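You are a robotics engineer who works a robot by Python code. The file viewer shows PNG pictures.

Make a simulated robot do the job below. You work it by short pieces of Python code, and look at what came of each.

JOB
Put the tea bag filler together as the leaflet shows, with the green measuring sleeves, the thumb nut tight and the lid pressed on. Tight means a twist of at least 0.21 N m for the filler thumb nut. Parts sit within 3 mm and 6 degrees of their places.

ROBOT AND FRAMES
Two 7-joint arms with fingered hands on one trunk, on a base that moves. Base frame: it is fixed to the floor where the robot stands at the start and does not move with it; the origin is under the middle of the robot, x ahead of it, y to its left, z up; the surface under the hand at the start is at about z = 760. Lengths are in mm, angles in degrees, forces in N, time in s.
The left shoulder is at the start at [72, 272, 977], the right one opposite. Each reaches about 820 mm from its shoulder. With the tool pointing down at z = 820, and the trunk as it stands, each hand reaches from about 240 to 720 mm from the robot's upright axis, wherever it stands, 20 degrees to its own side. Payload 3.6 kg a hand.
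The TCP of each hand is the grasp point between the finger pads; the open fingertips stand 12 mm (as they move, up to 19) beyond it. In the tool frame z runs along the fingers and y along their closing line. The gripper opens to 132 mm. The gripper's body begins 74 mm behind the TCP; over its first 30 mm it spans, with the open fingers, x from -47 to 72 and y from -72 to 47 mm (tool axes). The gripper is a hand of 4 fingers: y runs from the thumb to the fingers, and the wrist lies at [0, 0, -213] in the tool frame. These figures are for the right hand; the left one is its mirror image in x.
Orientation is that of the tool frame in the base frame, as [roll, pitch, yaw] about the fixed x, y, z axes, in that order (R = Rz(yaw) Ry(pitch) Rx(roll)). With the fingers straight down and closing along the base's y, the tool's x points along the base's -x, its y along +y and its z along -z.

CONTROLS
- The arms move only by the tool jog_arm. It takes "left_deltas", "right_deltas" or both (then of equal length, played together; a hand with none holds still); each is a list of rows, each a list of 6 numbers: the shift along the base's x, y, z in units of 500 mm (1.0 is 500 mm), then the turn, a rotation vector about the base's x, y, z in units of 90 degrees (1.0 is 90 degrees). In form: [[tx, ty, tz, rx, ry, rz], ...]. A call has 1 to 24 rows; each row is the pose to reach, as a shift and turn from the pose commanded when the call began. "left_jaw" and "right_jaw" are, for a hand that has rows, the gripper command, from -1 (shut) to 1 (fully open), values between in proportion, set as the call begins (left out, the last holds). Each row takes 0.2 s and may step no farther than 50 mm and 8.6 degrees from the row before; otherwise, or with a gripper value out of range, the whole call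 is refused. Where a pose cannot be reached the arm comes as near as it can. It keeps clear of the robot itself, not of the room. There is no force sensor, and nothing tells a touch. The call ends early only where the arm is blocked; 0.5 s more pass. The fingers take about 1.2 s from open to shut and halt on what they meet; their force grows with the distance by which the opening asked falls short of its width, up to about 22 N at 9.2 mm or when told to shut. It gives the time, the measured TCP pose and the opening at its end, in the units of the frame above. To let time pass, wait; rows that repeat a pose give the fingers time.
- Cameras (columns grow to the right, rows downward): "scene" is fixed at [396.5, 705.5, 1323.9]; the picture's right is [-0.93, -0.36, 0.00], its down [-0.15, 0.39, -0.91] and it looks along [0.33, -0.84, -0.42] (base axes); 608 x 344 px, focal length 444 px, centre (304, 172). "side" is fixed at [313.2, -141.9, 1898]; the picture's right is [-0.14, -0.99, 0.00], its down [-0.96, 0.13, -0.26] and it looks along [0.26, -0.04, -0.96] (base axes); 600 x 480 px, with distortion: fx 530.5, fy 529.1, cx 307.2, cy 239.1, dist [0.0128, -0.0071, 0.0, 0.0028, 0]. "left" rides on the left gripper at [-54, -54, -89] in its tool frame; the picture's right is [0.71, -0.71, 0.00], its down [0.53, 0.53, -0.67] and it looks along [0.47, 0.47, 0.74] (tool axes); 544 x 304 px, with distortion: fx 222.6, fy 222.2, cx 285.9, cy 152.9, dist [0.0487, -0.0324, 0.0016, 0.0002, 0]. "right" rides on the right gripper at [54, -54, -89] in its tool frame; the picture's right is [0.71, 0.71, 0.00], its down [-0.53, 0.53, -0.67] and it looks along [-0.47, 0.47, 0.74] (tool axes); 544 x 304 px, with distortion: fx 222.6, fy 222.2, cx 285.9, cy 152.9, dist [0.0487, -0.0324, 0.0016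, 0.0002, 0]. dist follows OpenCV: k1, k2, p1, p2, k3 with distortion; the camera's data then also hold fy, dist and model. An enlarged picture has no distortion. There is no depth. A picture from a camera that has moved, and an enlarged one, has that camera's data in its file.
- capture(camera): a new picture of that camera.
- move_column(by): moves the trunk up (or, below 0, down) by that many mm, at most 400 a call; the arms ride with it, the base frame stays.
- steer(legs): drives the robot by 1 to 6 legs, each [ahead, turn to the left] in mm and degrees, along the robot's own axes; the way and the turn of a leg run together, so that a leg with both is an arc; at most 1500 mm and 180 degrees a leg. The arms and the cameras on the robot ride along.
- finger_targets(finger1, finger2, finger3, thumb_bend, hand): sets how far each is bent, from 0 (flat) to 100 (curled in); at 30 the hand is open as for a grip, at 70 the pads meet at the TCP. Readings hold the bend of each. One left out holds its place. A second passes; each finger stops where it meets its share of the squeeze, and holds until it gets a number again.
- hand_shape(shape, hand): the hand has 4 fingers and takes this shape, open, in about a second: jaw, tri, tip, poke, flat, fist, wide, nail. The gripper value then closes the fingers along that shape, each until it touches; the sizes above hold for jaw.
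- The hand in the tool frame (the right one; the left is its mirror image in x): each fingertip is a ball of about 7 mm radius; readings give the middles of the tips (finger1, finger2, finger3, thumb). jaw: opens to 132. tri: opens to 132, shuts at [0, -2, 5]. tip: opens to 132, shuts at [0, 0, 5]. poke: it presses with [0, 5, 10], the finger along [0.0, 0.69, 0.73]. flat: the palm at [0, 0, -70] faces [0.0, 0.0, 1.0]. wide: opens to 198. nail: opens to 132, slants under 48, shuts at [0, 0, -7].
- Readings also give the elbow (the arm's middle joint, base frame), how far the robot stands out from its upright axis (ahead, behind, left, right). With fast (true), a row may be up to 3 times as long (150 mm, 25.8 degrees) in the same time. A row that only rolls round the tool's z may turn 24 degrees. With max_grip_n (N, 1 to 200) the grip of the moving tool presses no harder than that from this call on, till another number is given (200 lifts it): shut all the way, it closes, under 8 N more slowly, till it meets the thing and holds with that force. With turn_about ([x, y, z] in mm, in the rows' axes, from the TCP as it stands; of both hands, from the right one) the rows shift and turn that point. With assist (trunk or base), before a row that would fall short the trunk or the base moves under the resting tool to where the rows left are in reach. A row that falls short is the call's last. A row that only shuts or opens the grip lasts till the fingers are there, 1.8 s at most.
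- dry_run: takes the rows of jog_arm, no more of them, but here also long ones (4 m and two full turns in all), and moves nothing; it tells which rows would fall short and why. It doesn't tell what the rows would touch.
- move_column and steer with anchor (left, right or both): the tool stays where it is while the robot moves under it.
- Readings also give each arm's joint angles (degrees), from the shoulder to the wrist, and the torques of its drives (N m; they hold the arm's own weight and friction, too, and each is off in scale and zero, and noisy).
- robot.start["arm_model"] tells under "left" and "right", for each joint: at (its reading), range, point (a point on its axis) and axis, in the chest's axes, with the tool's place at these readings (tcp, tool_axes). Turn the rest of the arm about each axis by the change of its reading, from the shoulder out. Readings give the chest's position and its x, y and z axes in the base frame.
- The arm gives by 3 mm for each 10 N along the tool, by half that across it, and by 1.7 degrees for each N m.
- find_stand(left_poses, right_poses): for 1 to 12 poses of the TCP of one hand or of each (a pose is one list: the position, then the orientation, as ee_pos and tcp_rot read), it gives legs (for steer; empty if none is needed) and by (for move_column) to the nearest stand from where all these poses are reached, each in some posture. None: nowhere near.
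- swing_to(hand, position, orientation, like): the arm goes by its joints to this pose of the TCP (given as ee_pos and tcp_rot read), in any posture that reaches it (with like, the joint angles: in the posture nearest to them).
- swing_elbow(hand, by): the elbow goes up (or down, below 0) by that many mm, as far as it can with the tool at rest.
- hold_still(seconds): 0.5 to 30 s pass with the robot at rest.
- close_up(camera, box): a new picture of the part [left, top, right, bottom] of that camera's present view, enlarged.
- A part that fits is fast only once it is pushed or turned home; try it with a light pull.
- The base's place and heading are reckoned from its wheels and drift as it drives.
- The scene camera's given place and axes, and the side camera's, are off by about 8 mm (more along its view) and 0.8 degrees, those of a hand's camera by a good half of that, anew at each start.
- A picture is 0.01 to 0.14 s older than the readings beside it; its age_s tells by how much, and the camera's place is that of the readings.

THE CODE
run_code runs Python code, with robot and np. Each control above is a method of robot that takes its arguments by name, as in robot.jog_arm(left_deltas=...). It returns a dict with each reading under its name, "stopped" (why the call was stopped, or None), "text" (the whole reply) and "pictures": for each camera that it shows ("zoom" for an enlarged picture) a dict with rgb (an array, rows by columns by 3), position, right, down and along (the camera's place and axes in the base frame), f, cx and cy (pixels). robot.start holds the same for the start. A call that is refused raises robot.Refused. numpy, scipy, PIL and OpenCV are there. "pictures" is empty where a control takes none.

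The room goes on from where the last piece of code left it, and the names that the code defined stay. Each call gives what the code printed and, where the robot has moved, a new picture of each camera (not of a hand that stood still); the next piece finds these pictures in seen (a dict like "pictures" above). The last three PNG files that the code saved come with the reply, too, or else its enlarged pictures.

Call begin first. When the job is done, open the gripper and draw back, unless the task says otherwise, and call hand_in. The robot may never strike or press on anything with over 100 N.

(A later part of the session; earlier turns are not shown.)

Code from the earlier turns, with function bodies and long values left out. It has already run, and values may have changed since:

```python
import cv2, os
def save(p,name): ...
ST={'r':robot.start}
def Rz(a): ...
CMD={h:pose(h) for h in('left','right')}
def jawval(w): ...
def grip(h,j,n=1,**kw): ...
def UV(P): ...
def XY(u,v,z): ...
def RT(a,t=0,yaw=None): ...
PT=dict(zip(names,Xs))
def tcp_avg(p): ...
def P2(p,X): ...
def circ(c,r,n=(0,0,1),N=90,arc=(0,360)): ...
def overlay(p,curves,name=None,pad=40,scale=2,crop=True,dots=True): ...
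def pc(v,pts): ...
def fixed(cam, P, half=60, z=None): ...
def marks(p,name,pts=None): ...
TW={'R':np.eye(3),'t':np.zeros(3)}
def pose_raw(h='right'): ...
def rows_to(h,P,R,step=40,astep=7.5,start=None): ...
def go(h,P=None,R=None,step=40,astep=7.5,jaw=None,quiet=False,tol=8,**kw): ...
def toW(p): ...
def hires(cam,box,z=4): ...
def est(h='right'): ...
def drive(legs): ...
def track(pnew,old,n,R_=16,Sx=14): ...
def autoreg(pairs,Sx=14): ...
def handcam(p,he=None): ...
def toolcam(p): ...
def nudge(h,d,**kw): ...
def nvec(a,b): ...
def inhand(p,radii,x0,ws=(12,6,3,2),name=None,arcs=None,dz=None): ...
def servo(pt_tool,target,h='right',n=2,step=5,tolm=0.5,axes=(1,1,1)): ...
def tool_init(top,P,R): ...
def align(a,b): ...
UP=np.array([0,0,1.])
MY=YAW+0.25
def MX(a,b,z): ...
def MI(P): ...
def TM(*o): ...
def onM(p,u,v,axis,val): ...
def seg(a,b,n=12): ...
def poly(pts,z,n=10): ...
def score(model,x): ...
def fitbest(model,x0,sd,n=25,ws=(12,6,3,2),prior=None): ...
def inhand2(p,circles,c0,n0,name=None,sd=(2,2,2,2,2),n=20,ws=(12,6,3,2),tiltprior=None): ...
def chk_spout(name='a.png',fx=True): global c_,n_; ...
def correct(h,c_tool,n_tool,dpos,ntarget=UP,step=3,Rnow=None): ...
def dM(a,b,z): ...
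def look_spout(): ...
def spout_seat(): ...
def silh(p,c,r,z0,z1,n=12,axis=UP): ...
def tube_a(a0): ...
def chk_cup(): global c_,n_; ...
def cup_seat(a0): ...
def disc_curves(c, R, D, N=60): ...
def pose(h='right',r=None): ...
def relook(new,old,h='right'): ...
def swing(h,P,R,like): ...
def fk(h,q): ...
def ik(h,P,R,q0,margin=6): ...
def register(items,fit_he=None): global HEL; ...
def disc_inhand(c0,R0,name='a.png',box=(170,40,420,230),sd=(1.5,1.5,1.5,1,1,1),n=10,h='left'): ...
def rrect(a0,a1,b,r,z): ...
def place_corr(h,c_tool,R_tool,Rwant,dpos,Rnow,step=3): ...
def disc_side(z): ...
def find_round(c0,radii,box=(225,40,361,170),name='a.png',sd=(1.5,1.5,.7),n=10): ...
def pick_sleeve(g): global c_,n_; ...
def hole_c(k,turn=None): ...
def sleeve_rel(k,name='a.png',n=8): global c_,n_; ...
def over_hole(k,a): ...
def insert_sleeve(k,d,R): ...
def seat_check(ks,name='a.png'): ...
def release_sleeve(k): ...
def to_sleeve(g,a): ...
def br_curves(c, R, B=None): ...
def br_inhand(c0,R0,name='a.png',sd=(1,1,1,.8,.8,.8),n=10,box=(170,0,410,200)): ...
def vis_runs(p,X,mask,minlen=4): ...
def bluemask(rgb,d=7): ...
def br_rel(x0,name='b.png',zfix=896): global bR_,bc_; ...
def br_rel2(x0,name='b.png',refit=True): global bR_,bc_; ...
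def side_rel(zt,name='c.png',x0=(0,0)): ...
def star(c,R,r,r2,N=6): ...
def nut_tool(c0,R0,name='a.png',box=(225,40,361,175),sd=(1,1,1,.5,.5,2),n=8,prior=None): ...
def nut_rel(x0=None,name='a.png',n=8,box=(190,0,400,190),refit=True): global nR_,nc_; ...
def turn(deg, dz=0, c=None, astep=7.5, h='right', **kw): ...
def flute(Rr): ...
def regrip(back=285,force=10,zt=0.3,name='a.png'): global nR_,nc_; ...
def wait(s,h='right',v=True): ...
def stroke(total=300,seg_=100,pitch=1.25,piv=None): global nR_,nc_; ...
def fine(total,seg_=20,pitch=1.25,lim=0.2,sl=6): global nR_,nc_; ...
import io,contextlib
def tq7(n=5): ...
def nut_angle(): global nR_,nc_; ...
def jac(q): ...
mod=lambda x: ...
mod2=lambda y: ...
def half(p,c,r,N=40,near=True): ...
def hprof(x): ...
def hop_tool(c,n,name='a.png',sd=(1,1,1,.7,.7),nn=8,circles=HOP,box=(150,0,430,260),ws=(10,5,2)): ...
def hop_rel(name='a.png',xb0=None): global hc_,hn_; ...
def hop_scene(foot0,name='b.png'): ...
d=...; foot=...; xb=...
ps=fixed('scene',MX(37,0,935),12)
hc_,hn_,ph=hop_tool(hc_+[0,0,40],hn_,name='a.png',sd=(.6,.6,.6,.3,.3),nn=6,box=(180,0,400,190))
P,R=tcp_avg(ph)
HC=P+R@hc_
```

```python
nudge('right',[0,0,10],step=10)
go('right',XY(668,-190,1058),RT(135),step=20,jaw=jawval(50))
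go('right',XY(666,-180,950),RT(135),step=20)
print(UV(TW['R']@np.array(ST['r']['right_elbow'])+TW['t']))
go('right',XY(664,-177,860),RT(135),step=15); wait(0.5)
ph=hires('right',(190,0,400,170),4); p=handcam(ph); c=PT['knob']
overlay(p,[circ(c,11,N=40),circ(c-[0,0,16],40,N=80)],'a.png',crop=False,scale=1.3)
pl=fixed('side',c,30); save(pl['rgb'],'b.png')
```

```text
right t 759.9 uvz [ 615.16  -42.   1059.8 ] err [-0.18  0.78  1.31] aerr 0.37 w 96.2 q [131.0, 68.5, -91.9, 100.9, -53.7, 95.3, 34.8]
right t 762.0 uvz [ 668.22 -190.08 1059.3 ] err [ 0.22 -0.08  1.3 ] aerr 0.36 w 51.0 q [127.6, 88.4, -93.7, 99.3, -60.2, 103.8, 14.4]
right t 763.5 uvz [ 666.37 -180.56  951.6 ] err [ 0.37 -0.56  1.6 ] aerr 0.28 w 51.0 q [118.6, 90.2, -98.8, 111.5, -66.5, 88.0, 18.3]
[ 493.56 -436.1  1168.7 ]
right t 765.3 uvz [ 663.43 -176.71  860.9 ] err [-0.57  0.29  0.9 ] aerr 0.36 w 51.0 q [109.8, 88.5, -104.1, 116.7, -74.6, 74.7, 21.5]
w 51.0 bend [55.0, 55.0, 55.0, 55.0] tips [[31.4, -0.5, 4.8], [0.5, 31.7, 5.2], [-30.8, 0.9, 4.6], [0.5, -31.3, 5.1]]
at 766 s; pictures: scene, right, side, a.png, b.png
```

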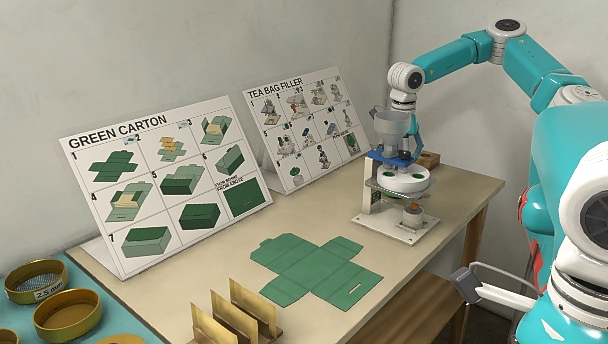

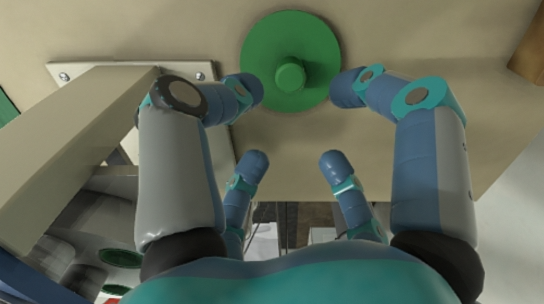

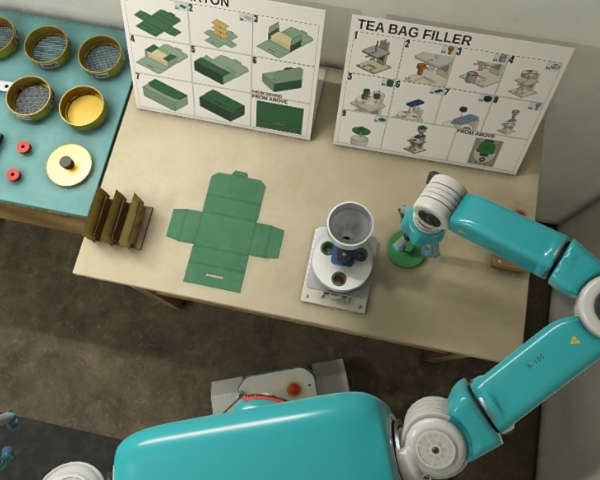

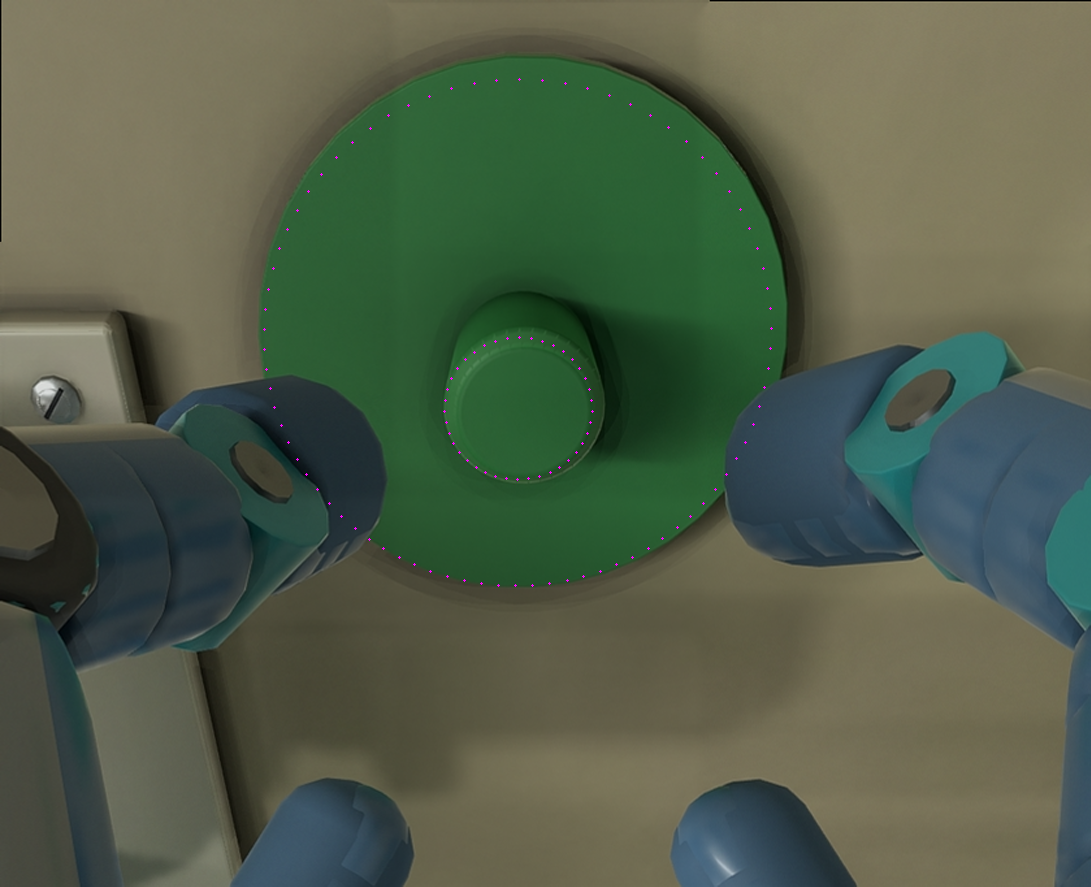

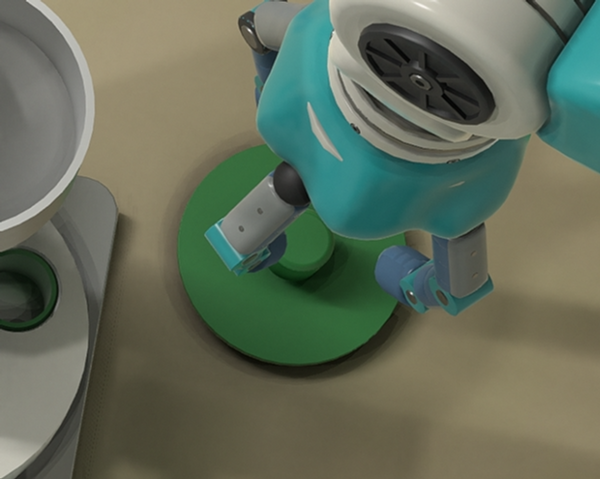

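```python
p1=p
go('right',XY(664.5,-176.5,815),RT(135),step=10,jaw=jawval(44)); wait(0.5)
ph=hires('right',(190,0,400,200),4); p2=handcam(ph)
def lid_c(x,off):
    c=np.r_[x[:2]+off,0]; Z=lambda z:c+[0,0,z]
    return [circ(Z(x[2]),x[3],N=120),circ(Z(x[4]),x[5],N=50),circ(Z(x[6]),x[7],N=50)]
mod=lambda x:[(p1,c) for c in lid_c(x,x[8:10])]+[(p2,c) for c in lid_c(x,0)]
xl=fitbest(mod,np.r_[XY(664.5,-176,0)[:2],770.5,41.5,785,12,787,10,0,0],(1,1,1,.3,.7,.2,.5,.3,.5,.5),n=20,ws=(8,4,2),prior=lambda x:x[8:10]*1.0); print(UV(np.r_[xl[:2],0]),xl[2:],UV(p2['T'][0]))
overlay(p2,lid_c(xl,0)+[circ(np.r_[xl[:2],xl[2]],12,N=30),circ(np.r_[xl[:2],xl[2]-3],xl[3],N=60)],'a.png',crop=False,scale=1.4)
```

```text
right t 767.2 uvz [ 663.88 -177.4   815.3 ] err [-0.62 -0.9   0.3 ] aerr 0.36 w 44.2 q [104.2, 86.4, -105.6, 117.1, -79.3, 68.7, 23.2]
w 44.2 bend [57.0, 57.0, 57.0, 56.0] tips [[29.0, 0.3, 5.6], [-0.5, 28.4, 4.3], [-28.9, 0.6, 5.3], [-0.1, -29.0, 4.7]]
   score 0.61 hits 1 [ 663.35 -176.42    0.  ] [768.73  41.94 787.22  11.93 787.24  11.92   0.3    0.37] [ 663.69 -177.13  815.64]
at 768 s; pictures: scene, right, side, a.png
```

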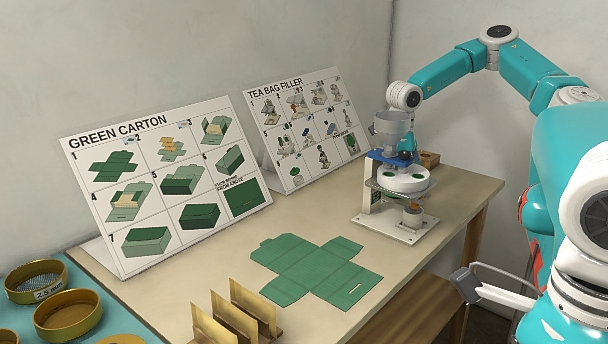

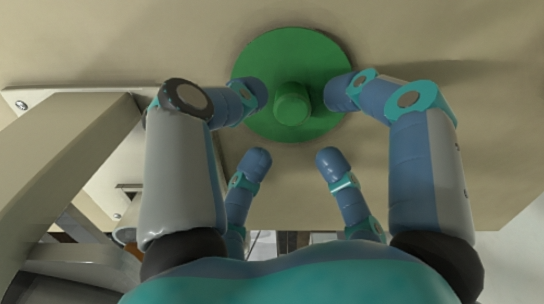

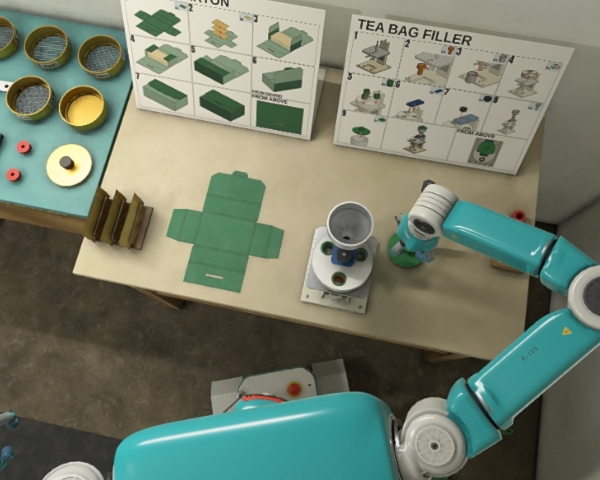

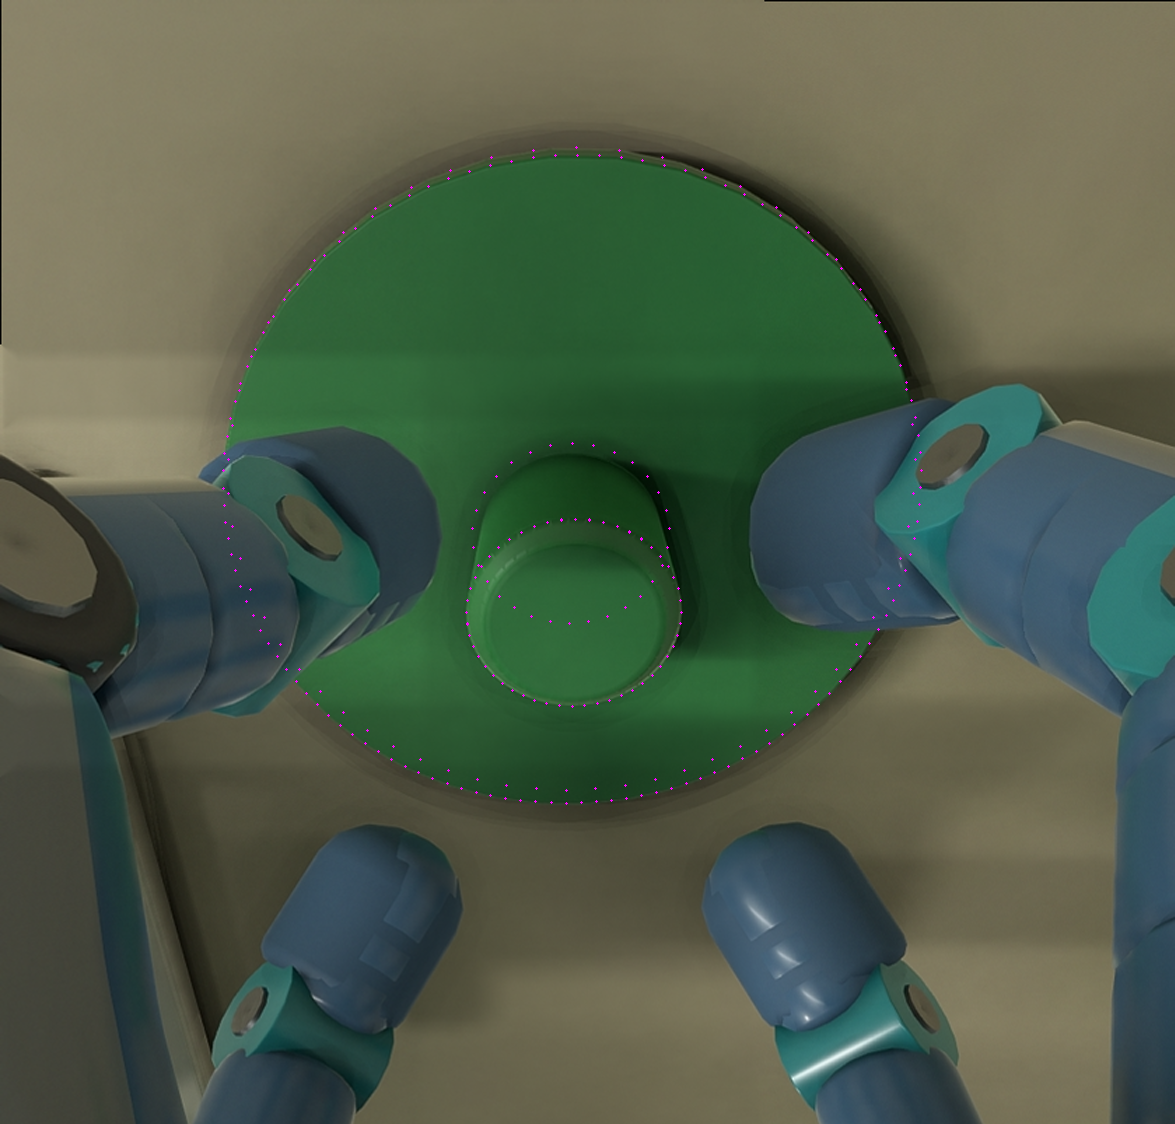

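```python
LID=[(41.94,0),(11.93,18.5)]
def lid_tool(c,n,name='a.png',sd=(1,1,1,.7,.7),nn=8,box=(170,0,410,220),ws=(10,5,2)):
    ph=hires('right',box,4); c,n=inhand2(ph,LID,c,n,name=name,sd=sd,n=nn,ws=ws); return c,n,ph
P,R=p2['T']; cl=np.r_[xl[:2],xl[2]]; d=cl-P
nudge('right',[d[0],d[1],-18],step=6); nudge('right',[0,0,-12],step=3); wait(0.5)
P,R=est('right'); lc_,ln_,ph=lid_tool(R.T@(cl-P),R.T@UP,name=None)
R=tcp_avg(ph)[1]; d=R@(lc_*[1,1,0])
if np.linalg.norm(d)>0.8: nudge('right',d*0.7,step=2)
grip('right',-1,max_grip_n=12); wait(0.8)
lc_,ln_,ph=lid_tool(lc_*[0,0,1],ln_,name=None)
nudge('right',[0,0,12],step=3); nudge('right',[0,0,25],step=8); wait(0.5)
lc_,ln_,ph=lid_tool(lc_,ln_)
```

```text
right t 769.0 uvz [ 663.79 -175.63  798.1 ] err [-0.37  0.15  1.1 ] aerr 0.36 w 44.2 q [102.0, 85.1, -106.2, 116.9, -81.3, 66.3, 24.1]
right t 770.1 uvz [ 664.2  -175.28  785.7 ] err [0.04 0.51 0.7 ] aerr 0.36 w 44.2 q [100.6, 84.4, -106.5, 116.7, -82.5, 64.9, 24.6]
w 44.2 bend [57.0, 57.0, 57.0, 56.0] tips [[29.0, 0.3, 5.6], [-0.5, 28.4, 4.3], [-28.9, 0.6, 5.3], [-0.1, -29.0, 4.7]]
   score 0.57 hits 5 in tool [ 0.55  0.6  17.36] n [-0. -0. -1.]
right t 770.9 uvz [ 664.26 -175.15  785.9 ] err [0.12 1.2  0.9 ] aerr 0.36 w 44.2 q [100.6, 84.4, -106.5, 116.7, -82.5, 64.9, 24.6]
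right width 19.2 bend [65.0, 64.0, 65.0, 64.0] tips [[14.9, -0.2, 4.8], [-0.3, 15.6, 4.2], [-17.2, -0.7, 5.6], [-0.2, -15.2, 4.6]]
w 19.8 bend [65.0, 65.0, 65.0, 64.0] tips [[14.9, -0.2, 4.8], [-0.3, 15.6, 4.2], [-17.2, -0.7, 5.6], [-0.2, -15.2, 4.6]]
   score 0.55 hits 4 in tool [ 0.19  0.53 16.4 ] n [ 0. -0. -1.]
right t 774.7 uvz [ 663.74 -176.08  800.2 ] err [-0.4   0.28  3.2 ] aerr 0.36 w 19.8 q [104.3, 85.3, -108.4, 117.1, -80.6, 65.8, 23.8]
right t 775.9 uvz [ 662.63 -176.25  823.5 ] err [-1.51  0.1   1.5 ] aerr 0.36 w 19.8 q [106.7, 86.8, -106.6, 117.3, -78.1, 69.5, 22.9]
w 19.8 bend [65.0, 65.0, 65.0, 64.0] tips [[14.9, -0.2, 4.8], [-0.3, 15.6, 4.2], [-17.2, -0.7, 5.6], [-0.2, -15.2, 4.6]]
   score 0.57 hits 7 in tool [ 0.15  0.59 16.43] n [ 0. -0. -1.]
at 776 s; pictures: scene, right, side, a.png
```

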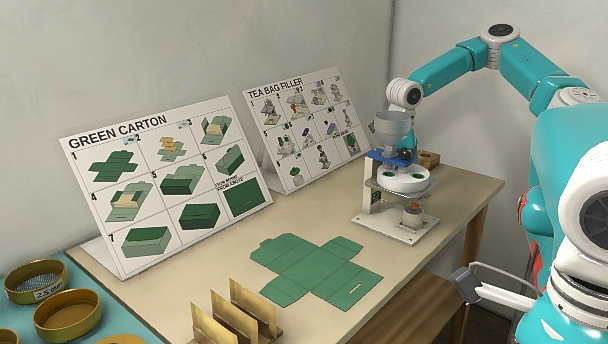

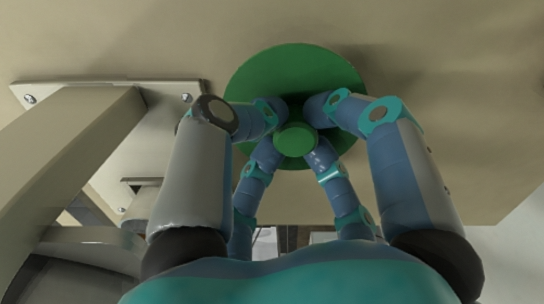

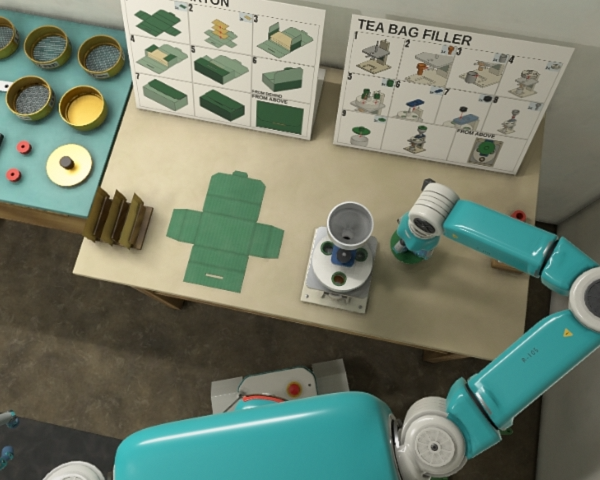

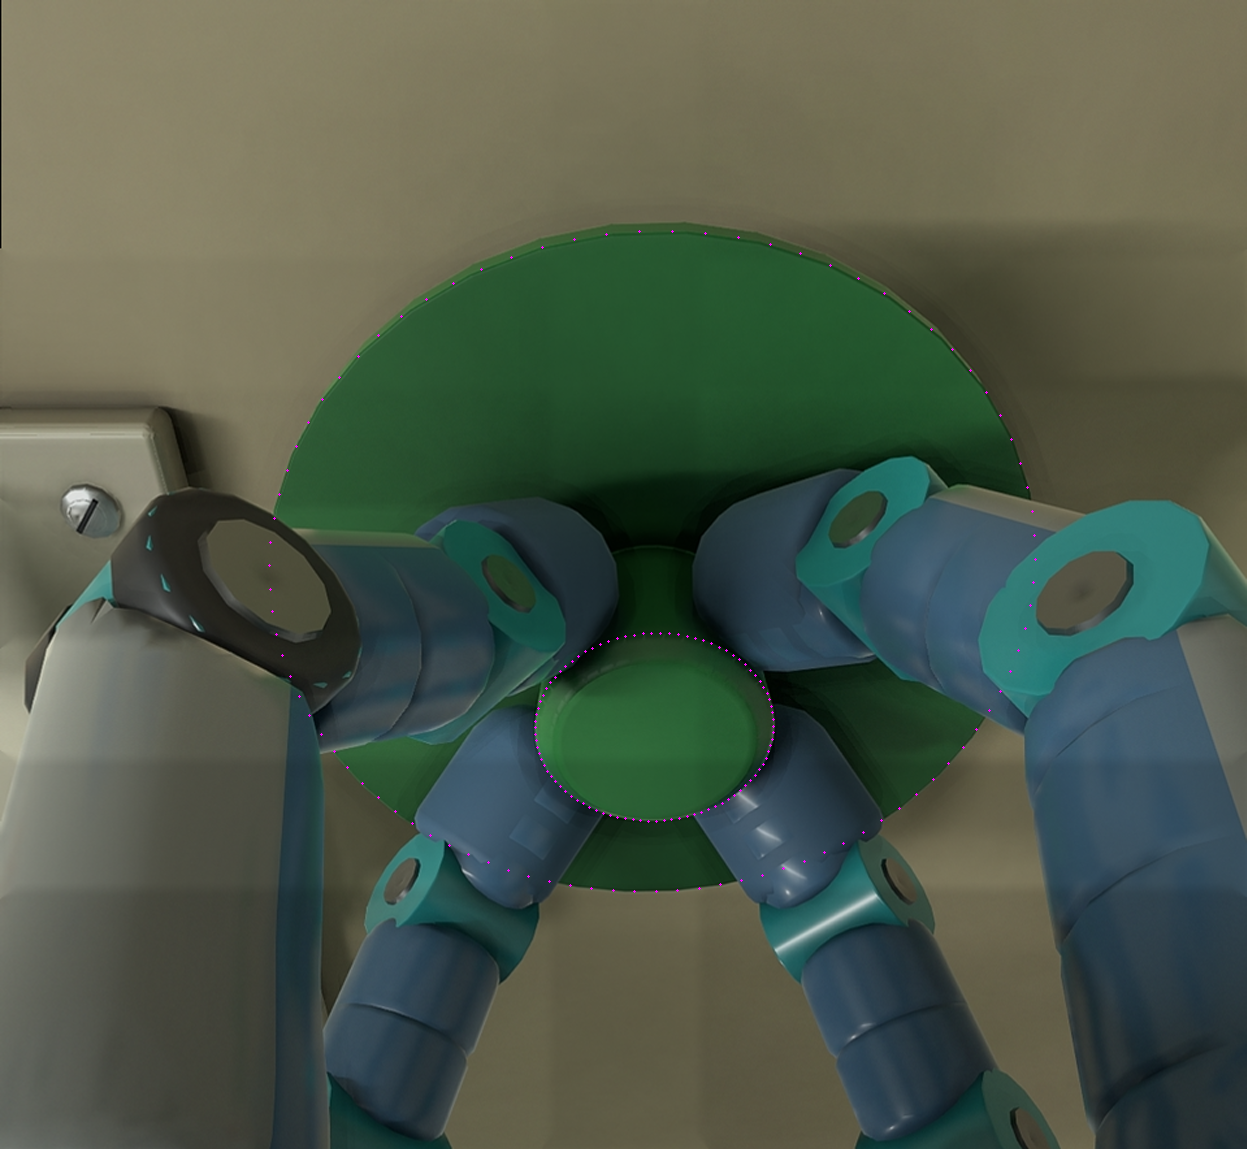

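```python
go('right',XY(668,-192,860),RT(135),step=12)
go('right',XY(668,-192,1073),RT(135),step=20)
Rw=CMD['right'][1]
go('right',np.r_[(MX(37.6,-1.5,0)-Rw@lc_)[:2],1072],RT(135),step=15); wait(0.6)
lc_,ln_,ph=lid_tool(lc_,ln_,sd=(.5,.5,.5,.4,.4)); P,R=tcp_avg(ph); c=P+R@lc_; n=R@ln_; print(MI(c),Rz(-MY)@n*57.3)
ps=fixed('scene',MX(37,0,1035),12)
overlay(ps,[circ(c,41.94,n,N=40),circ(c-3*n,41.94,n,N=40),circ(c-8.8*n,37,n,N=40),circ(HC,40,N=40)],'b.png',crop=True,scale=4)
```

```text
right t 777.5 uvz [ 667.72 -192.27  859.8 ] err [-0.28 -0.27 -0.2 ] aerr 0.32 w 19.8 q [109.6, 90.7, -104.1, 116.3, -74.6, 75.2, 19.0]
right t 780.1 uvz [ 669.33 -192.03 1072.9 ] err [ 1.33 -0.03 -0.1 ] aerr 0.28 w 18.4 q [129.5, 87.6, -94.1, 97.2, -59.6, 105.7, 13.8]
right t 782.8 uvz [ 615.82  -41.77 1072.4 ] err [ 0.2  -0.28  0.4 ] aerr 0.43 w 19.7 q [131.5, 67.6, -91.1, 98.1, -52.9, 97.7, 34.0]
w 19.7 bend [65.0, 65.0, 65.0, 64.0] tips [[14.9, -0.2, 4.8], [-0.3, 15.6, 4.2], [-16.1, 0.4, 4.2], [-0.2, -15.2, 4.6]]
   score 0.53 hits 2 in tool [ 0.16  0.54 16.19] n [ 0.01 -0.   -1.  ]
[  38.17   -2.12 1055.54] [ 0.85 -0.03 57.29]
at 783 s; pictures: scene, right, side, a.png, b.png
```

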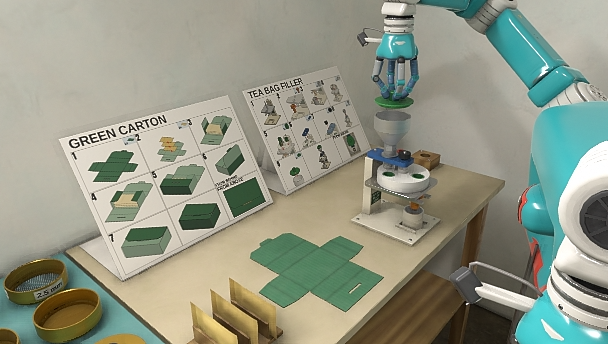

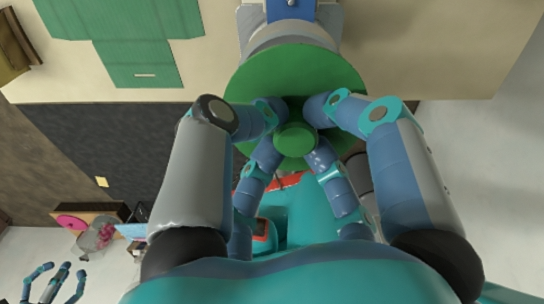

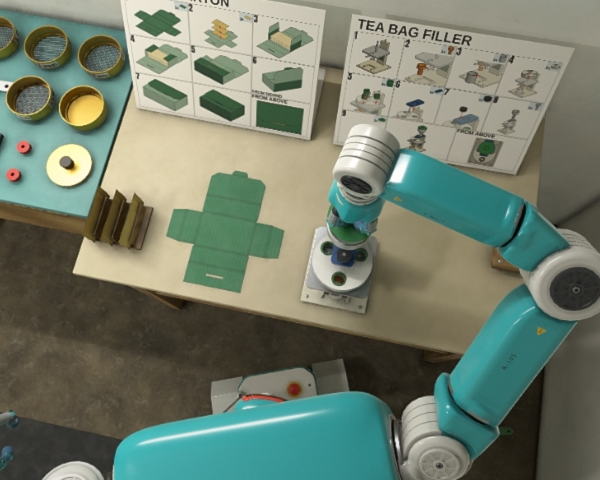

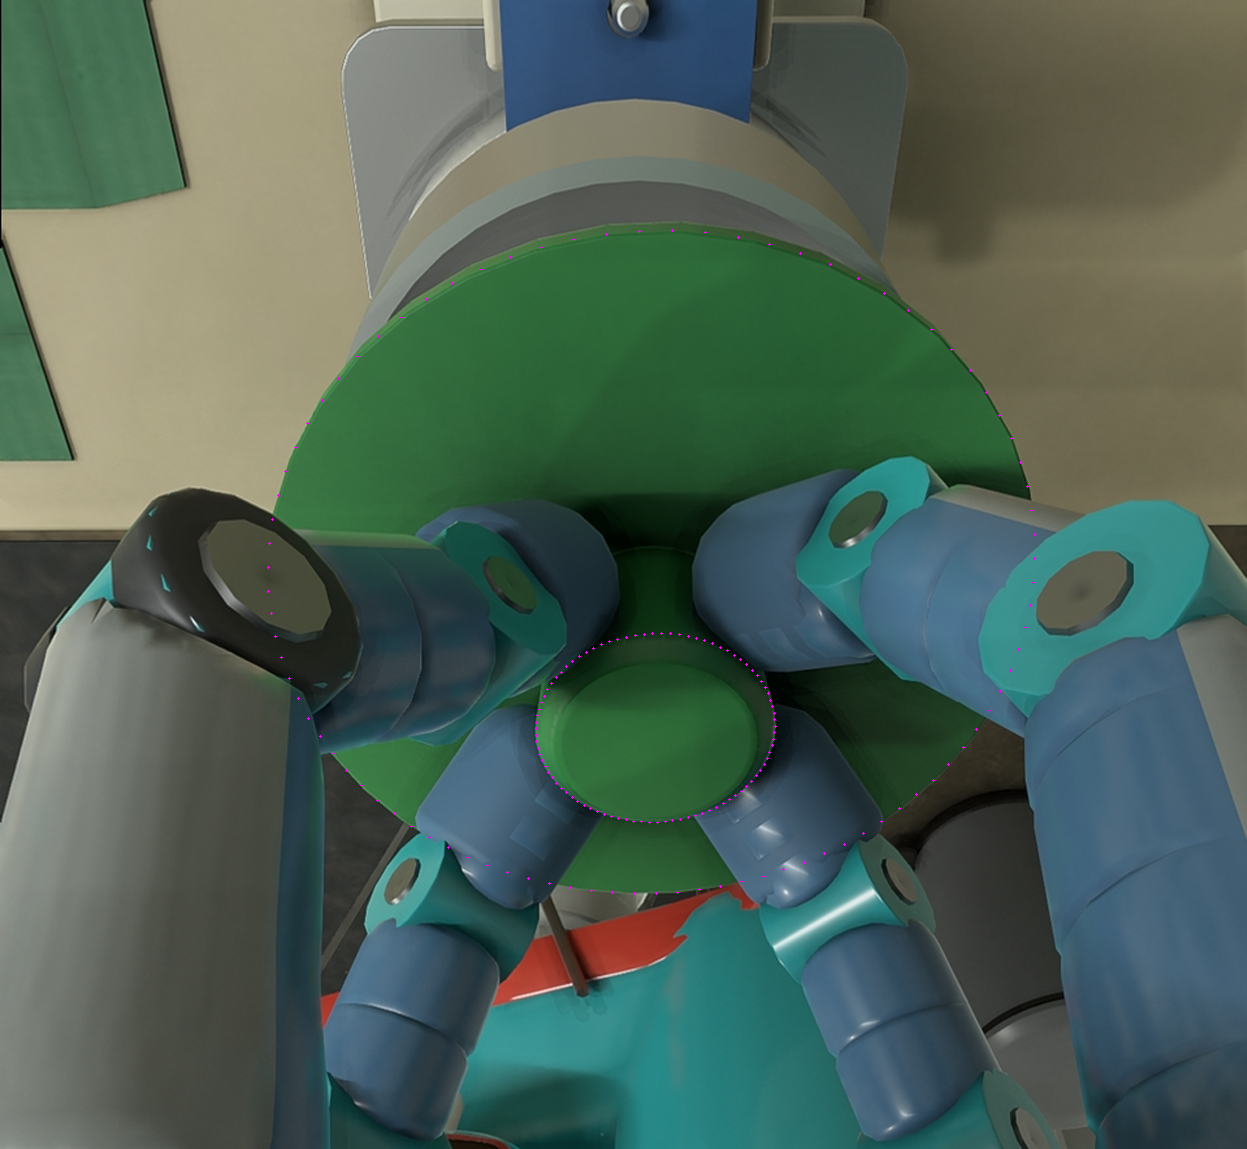

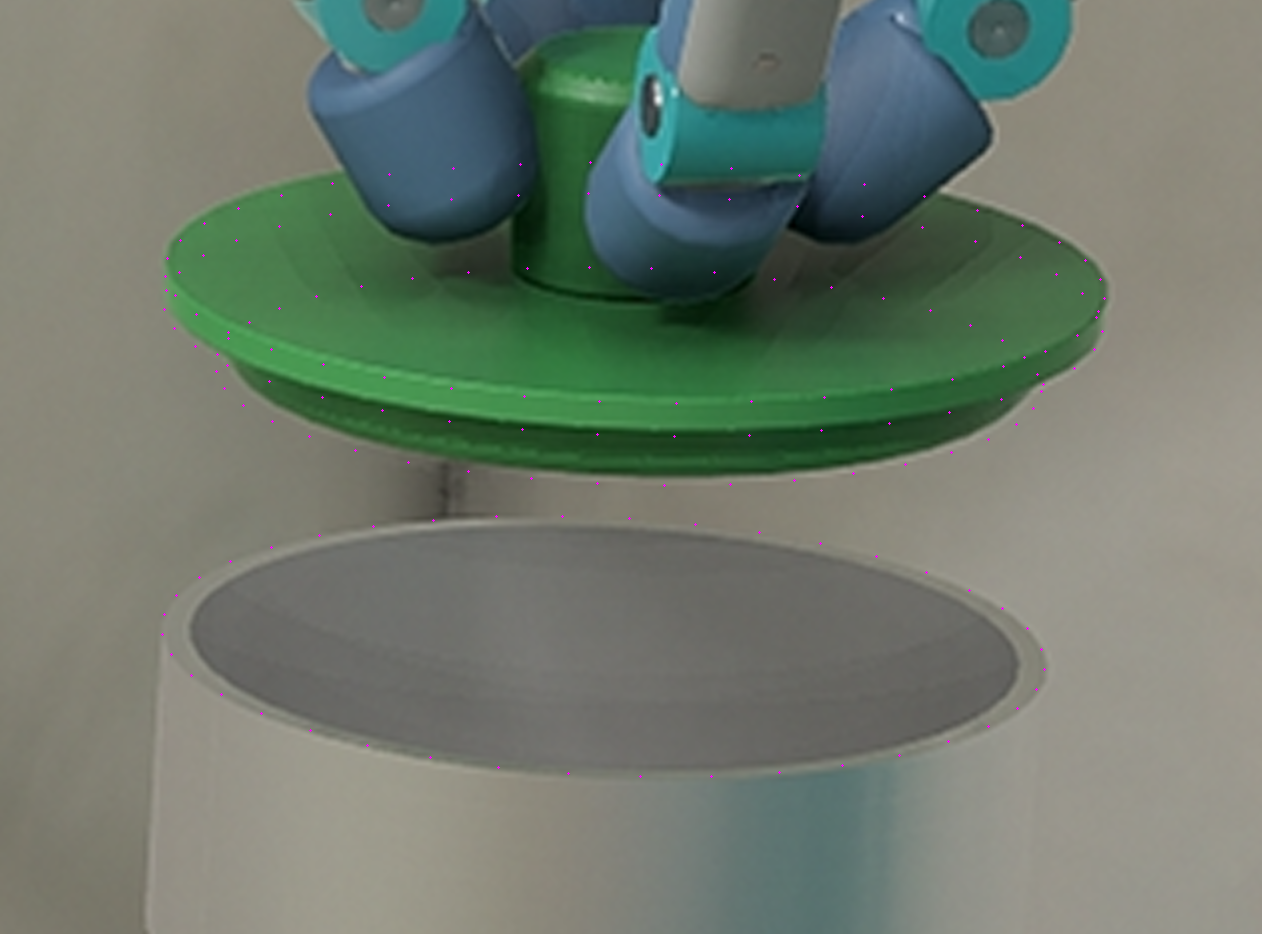

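```python
def lid_rel(name='a.png',x0=None):
    global lc_,ln_
    with contextlib.redirect_stdout(io.StringIO()): lc_,ln_,ph=lid_tool(lc_,ln_,name=None,sd=(.4,.4,.4,.4,.4),nn=6,ws=(5,3,2))
    p=handcam(ph); P,R=p['T']; c=P+R@lc_; n=R@ln_
    m=np.zeros(p['rgb'].shape[:2],np.uint8)
    for k in (0,3): cv2.fillPoly(m,[P2(p,circ(c-k*n,42,n,N=200)).round().astype(np.int32)],1)
    m=cv2.dilate(m,np.ones((9,9),np.uint8))>0
    def full(x):
        h=MX(*x); a=np.radians(MY+np.linspace(-60,60,60)); return [circ(h,40,N=240),circ(h,37.5,N=240),h+np.c_[40*np.cos(a),40*np.sin(a),0*a-28.2]]
    x0=np.array([37.9,-1,1021.4]) if x0 is None else x0
    runs=[vis_runs(p,X,m) for X in full(x0)]
    mod=lambda x:[(p,X[r]) for X,rr in zip(full(x),runs) for r in rr]
    x=fitbest(mod,x0,(1,1,.5),n=10,ws=(10,5,2),prior=lambda x:np.array([(x[2]-1021.4)*2]))
    d=MI(c-8.8*n)-x; print('\nhand: hopper',x,'plug bottom - rim',d,'tilt',(Rz(-MY)@n*57.3)[:2],'in tool',lc_)
    if name: overlay(p,[k for _,k in mod(x)]+[circ(c,41.94,n,N=80)],name,crop=True,scale=1.2)
    return x,d,R,c
def lid_scene(c,name='b.png',rim=True):
    ps=fixed('scene',MX(37,0,1025),12)
    def mh(y):
        h=MX(y[0],y[1],y[2]); return [(ps,k) for k in [half(ps,h-[0,0,28.2],40)]+silh(ps,h,40,-26,-4)+([half(ps,h,37.5),half(ps,h,40)] if rim else [])]
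    y=fitbest(mh,[37,0,1022],(.5,.1,.5),n=6,ws=(3,2,1.5),prior=lambda y:np.array([y[1]*10]))
    def ml(x):
        n=dM(x[2]/57.3,x[3]/57.3,1); n/=np.linalg.norm(n); Ra=align(UP,n); cc=MX(x[0],0,x[1]); H=lambda z,r:cc+(half(ps,cc+[0,0,z],r,50)-cc)@Ra.T
        return [(ps,circ(cc,41.94,n,N=100)),(ps,H(-2.8,41.94))]
    x=fitbest(ml,[MI(c)[0],c[2],0,0],(1,1,.4,.4),n=12,ws=(4,2,1.5))
    print('\nscene: hopper',y,'lid a - hopper a %.2f'%(x[0]-y[0]),'lid top over rim %.2f'%(x[1]-y[2]),'tilt',x[2:])
    overlay(ps,[k for _,k in mh(y)+ml(x)],name,crop=True,scale=4); return x,y
xh2,d,Rn,c=lid_rel(); lid_scene(c)
```

```text
score 0.63 hits 9 
hand: hopper [  37.95   -1.17 1020.9 ] plug bottom - rim [ 0.09 -0.93 25.85] tilt [ 0.88 -0.04] in tool [ 0.15  0.54 16.18]
   score 0.53 hits 6    score 0.70 hits 8 
scene: hopper [  37.24   -0.   1021.71] lid a - hopper a -0.41 lid top over rim 35.11 tilt [ 0.37 -0.23]
at 783 s; pictures: a.png, b.png
```

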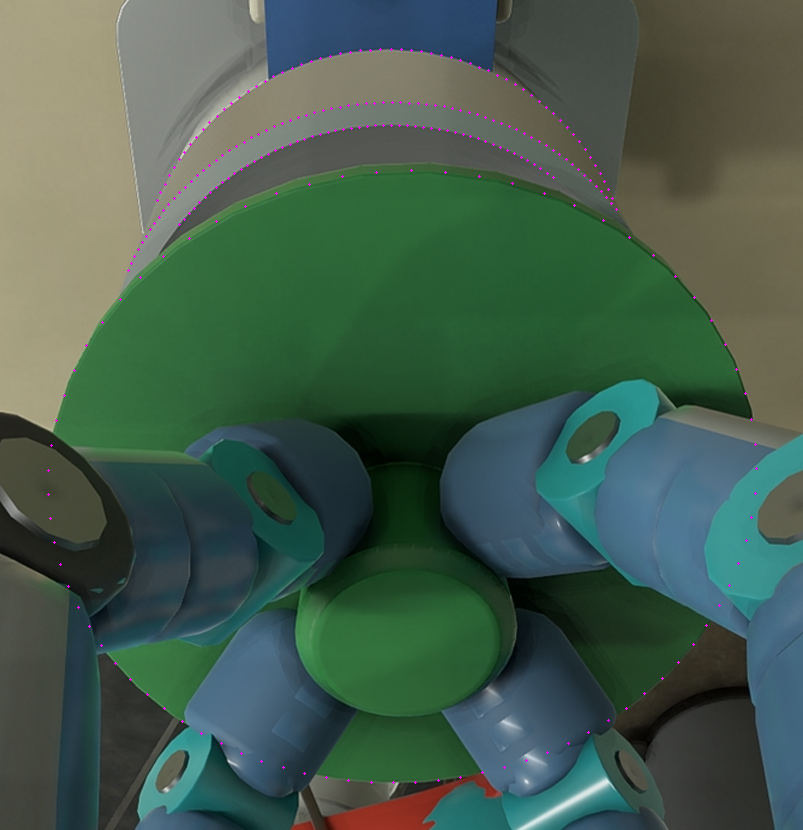

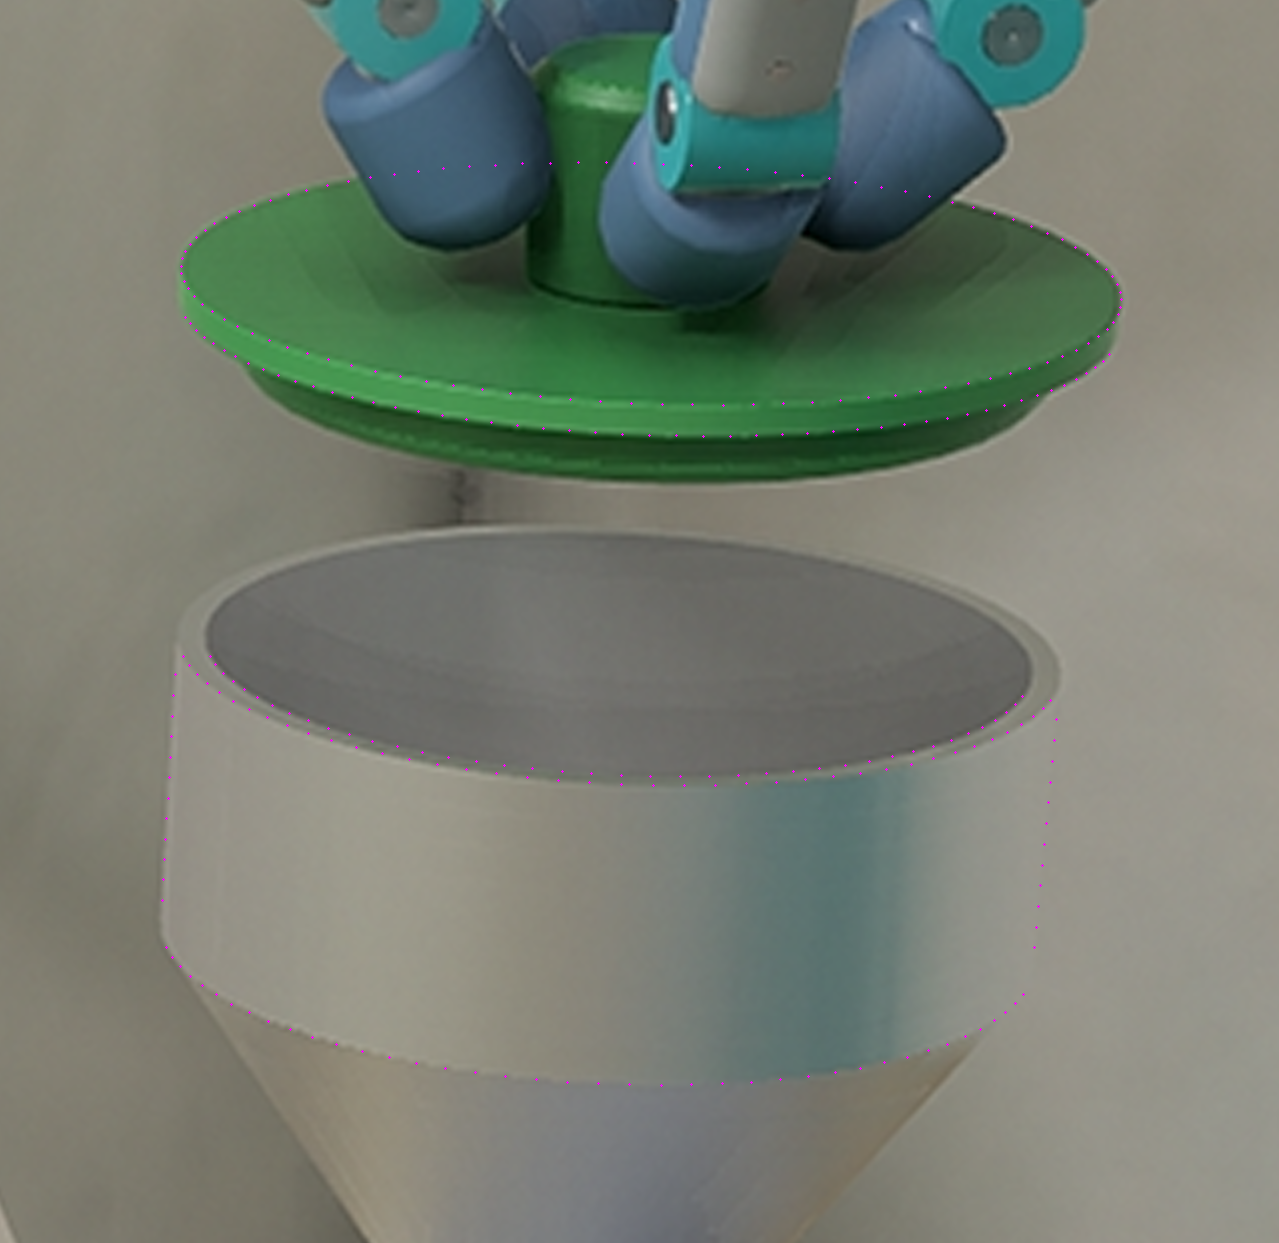

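```python
nt=Rn.T@dM(0.5/57.3,-0.1/57.3,1); nt/=np.linalg.norm(nt)
correct('right',lc_-8.8*ln_,nt,dM(0,0.7,-22.8),step=3,Rnow=Rn); wait(0.6)
xh2,d,Rn,c=lid_rel(x0=xh2); lid_scene(c)
pd=fixed('side',MX(37,0,1020),30); save(pd['rgb'],'c.png')
```

```text
right t 785.5 uvz [ 615.62  -43.   1048.5 ] err [ 0.22 -2.26 -0.7 ] aerr 0.22 w 18.3 q [130.6, 68.7, -93.1, 102.2, -54.5, 93.8, 34.9]
w 18.5 bend [65.0, 65.0, 65.0, 65.0] tips [[14.9, -0.2, 4.8], [-0.3, 15.6, 4.2], [-15.6, 0.5, 4.9], [-0.2, -15.2, 4.6]]
   score 0.69 hits 4 
hand: hopper [  37.52   -0.99 1021.38] plug bottom - rim [ 0.21 -2.39  2.94] tilt [0.43 0.4 ] in tool [ 0.18  0.67 16.33]
   score 0.50 hits 6    score 0.69 hits 8 
scene: hopper [  37.22   -0.   1021.72] lid a - hopper a -1.25 lid top over rim 12.60 tilt [0.07 0.28]
at 786 s; pictures: scene, right, side, a.png, b.png, c.png
```

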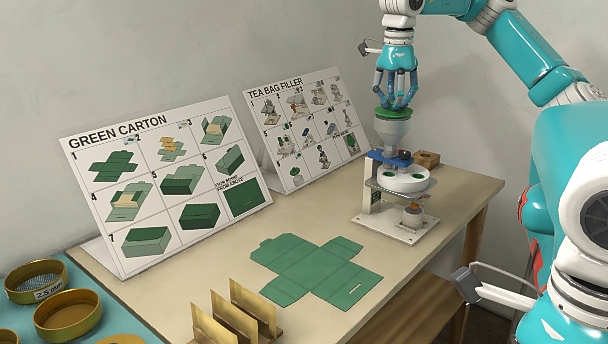

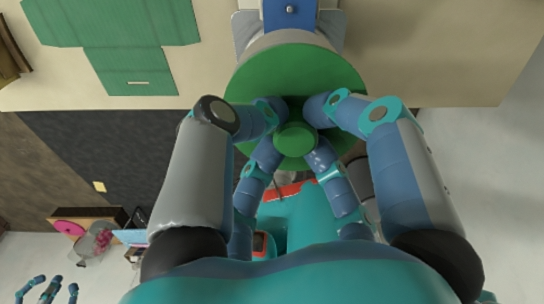

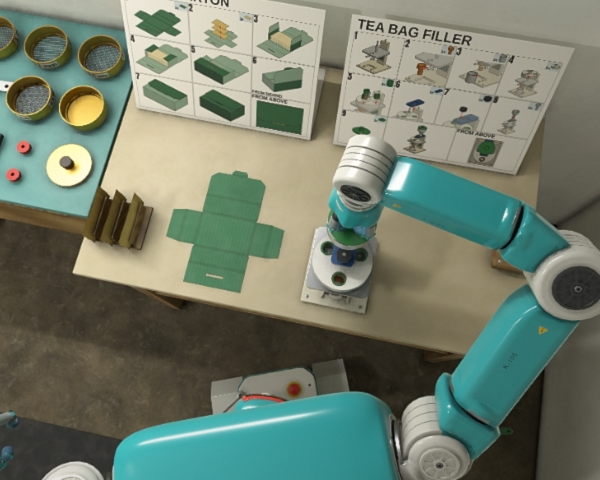

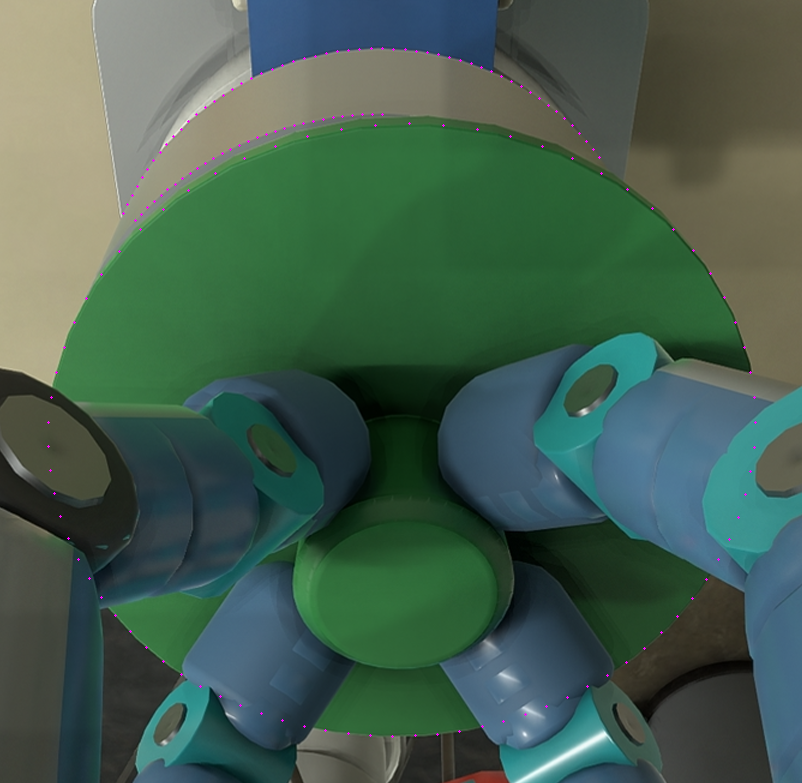

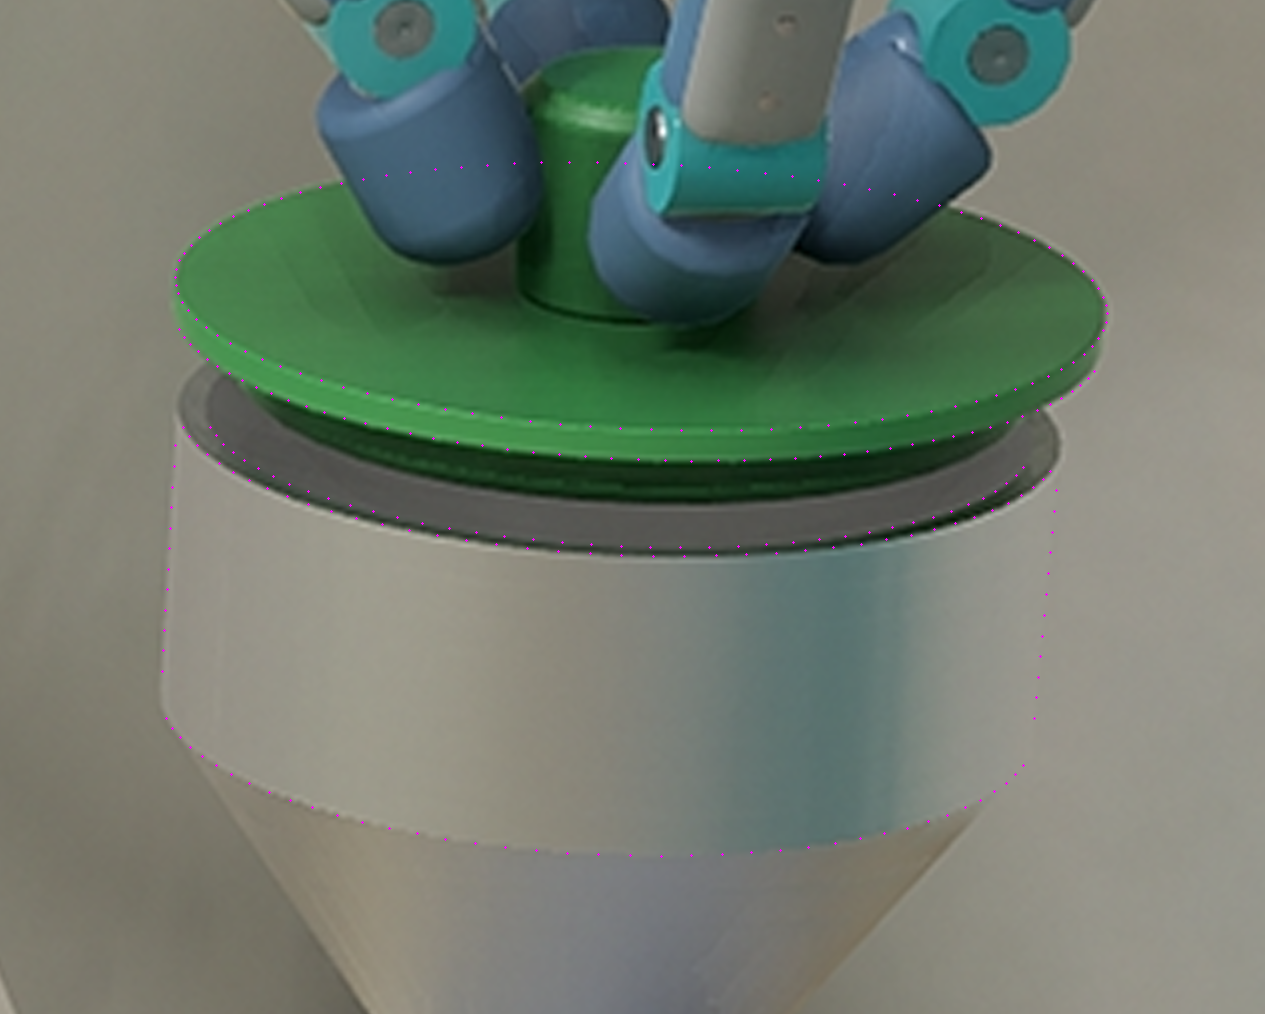

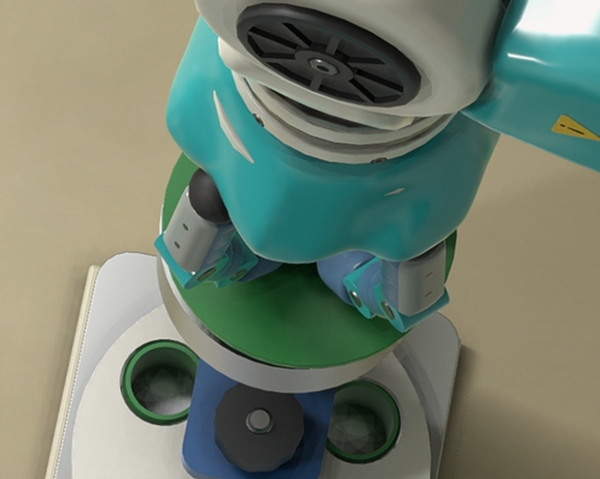

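```python
for k in range(4):
    nudge('right',dM(-d[0]*.65,-d[1]*.65,0),step=2,quiet=True); wait(0.5,v=False)
    xh2,d,Rn,c=lid_rel(x0=xh2)
    if np.linalg.norm(d[:2])<0.4: break
lid_scene(c)
```

```text
score 0.74 hits 8 
hand: hopper [  38.26   -0.84 1021.49] plug bottom - rim [-0.85 -0.38  3.01] tilt [0.31 0.29] in tool [ 0.18  0.66 16.35]
   score 0.77 hits 6 
hand: hopper [  37.76   -0.81 1021.42] plug bottom - rim [-0.39  0.32  3.01] tilt [0.34 0.37] in tool [ 0.18  0.66 16.35]
   score 0.80 hits 8 
hand: hopper [  38.36   -0.79 1021.2 ] plug bottom - rim [1.27 0.07 3.21] tilt [0.17 0.19] in tool [ 0.69  0.08 15.68]
   score 0.76 hits 6 
hand: hopper [  38.22   -0.76 1020.72] plug bottom - rim [ 0.79 -0.14  3.33] tilt [0.12 0.15] in tool [ 0.68  0.09 15.66]
   score 0.51 hits 6    score 0.72 hits 11 
scene: hopper [  37.21   -0.   1021.72] lid a - hopper a -0.17 lid top over rim 11.75 tilt [-0.    0.16]
at 791 s; pictures: scene, side, a.png, b.png
```

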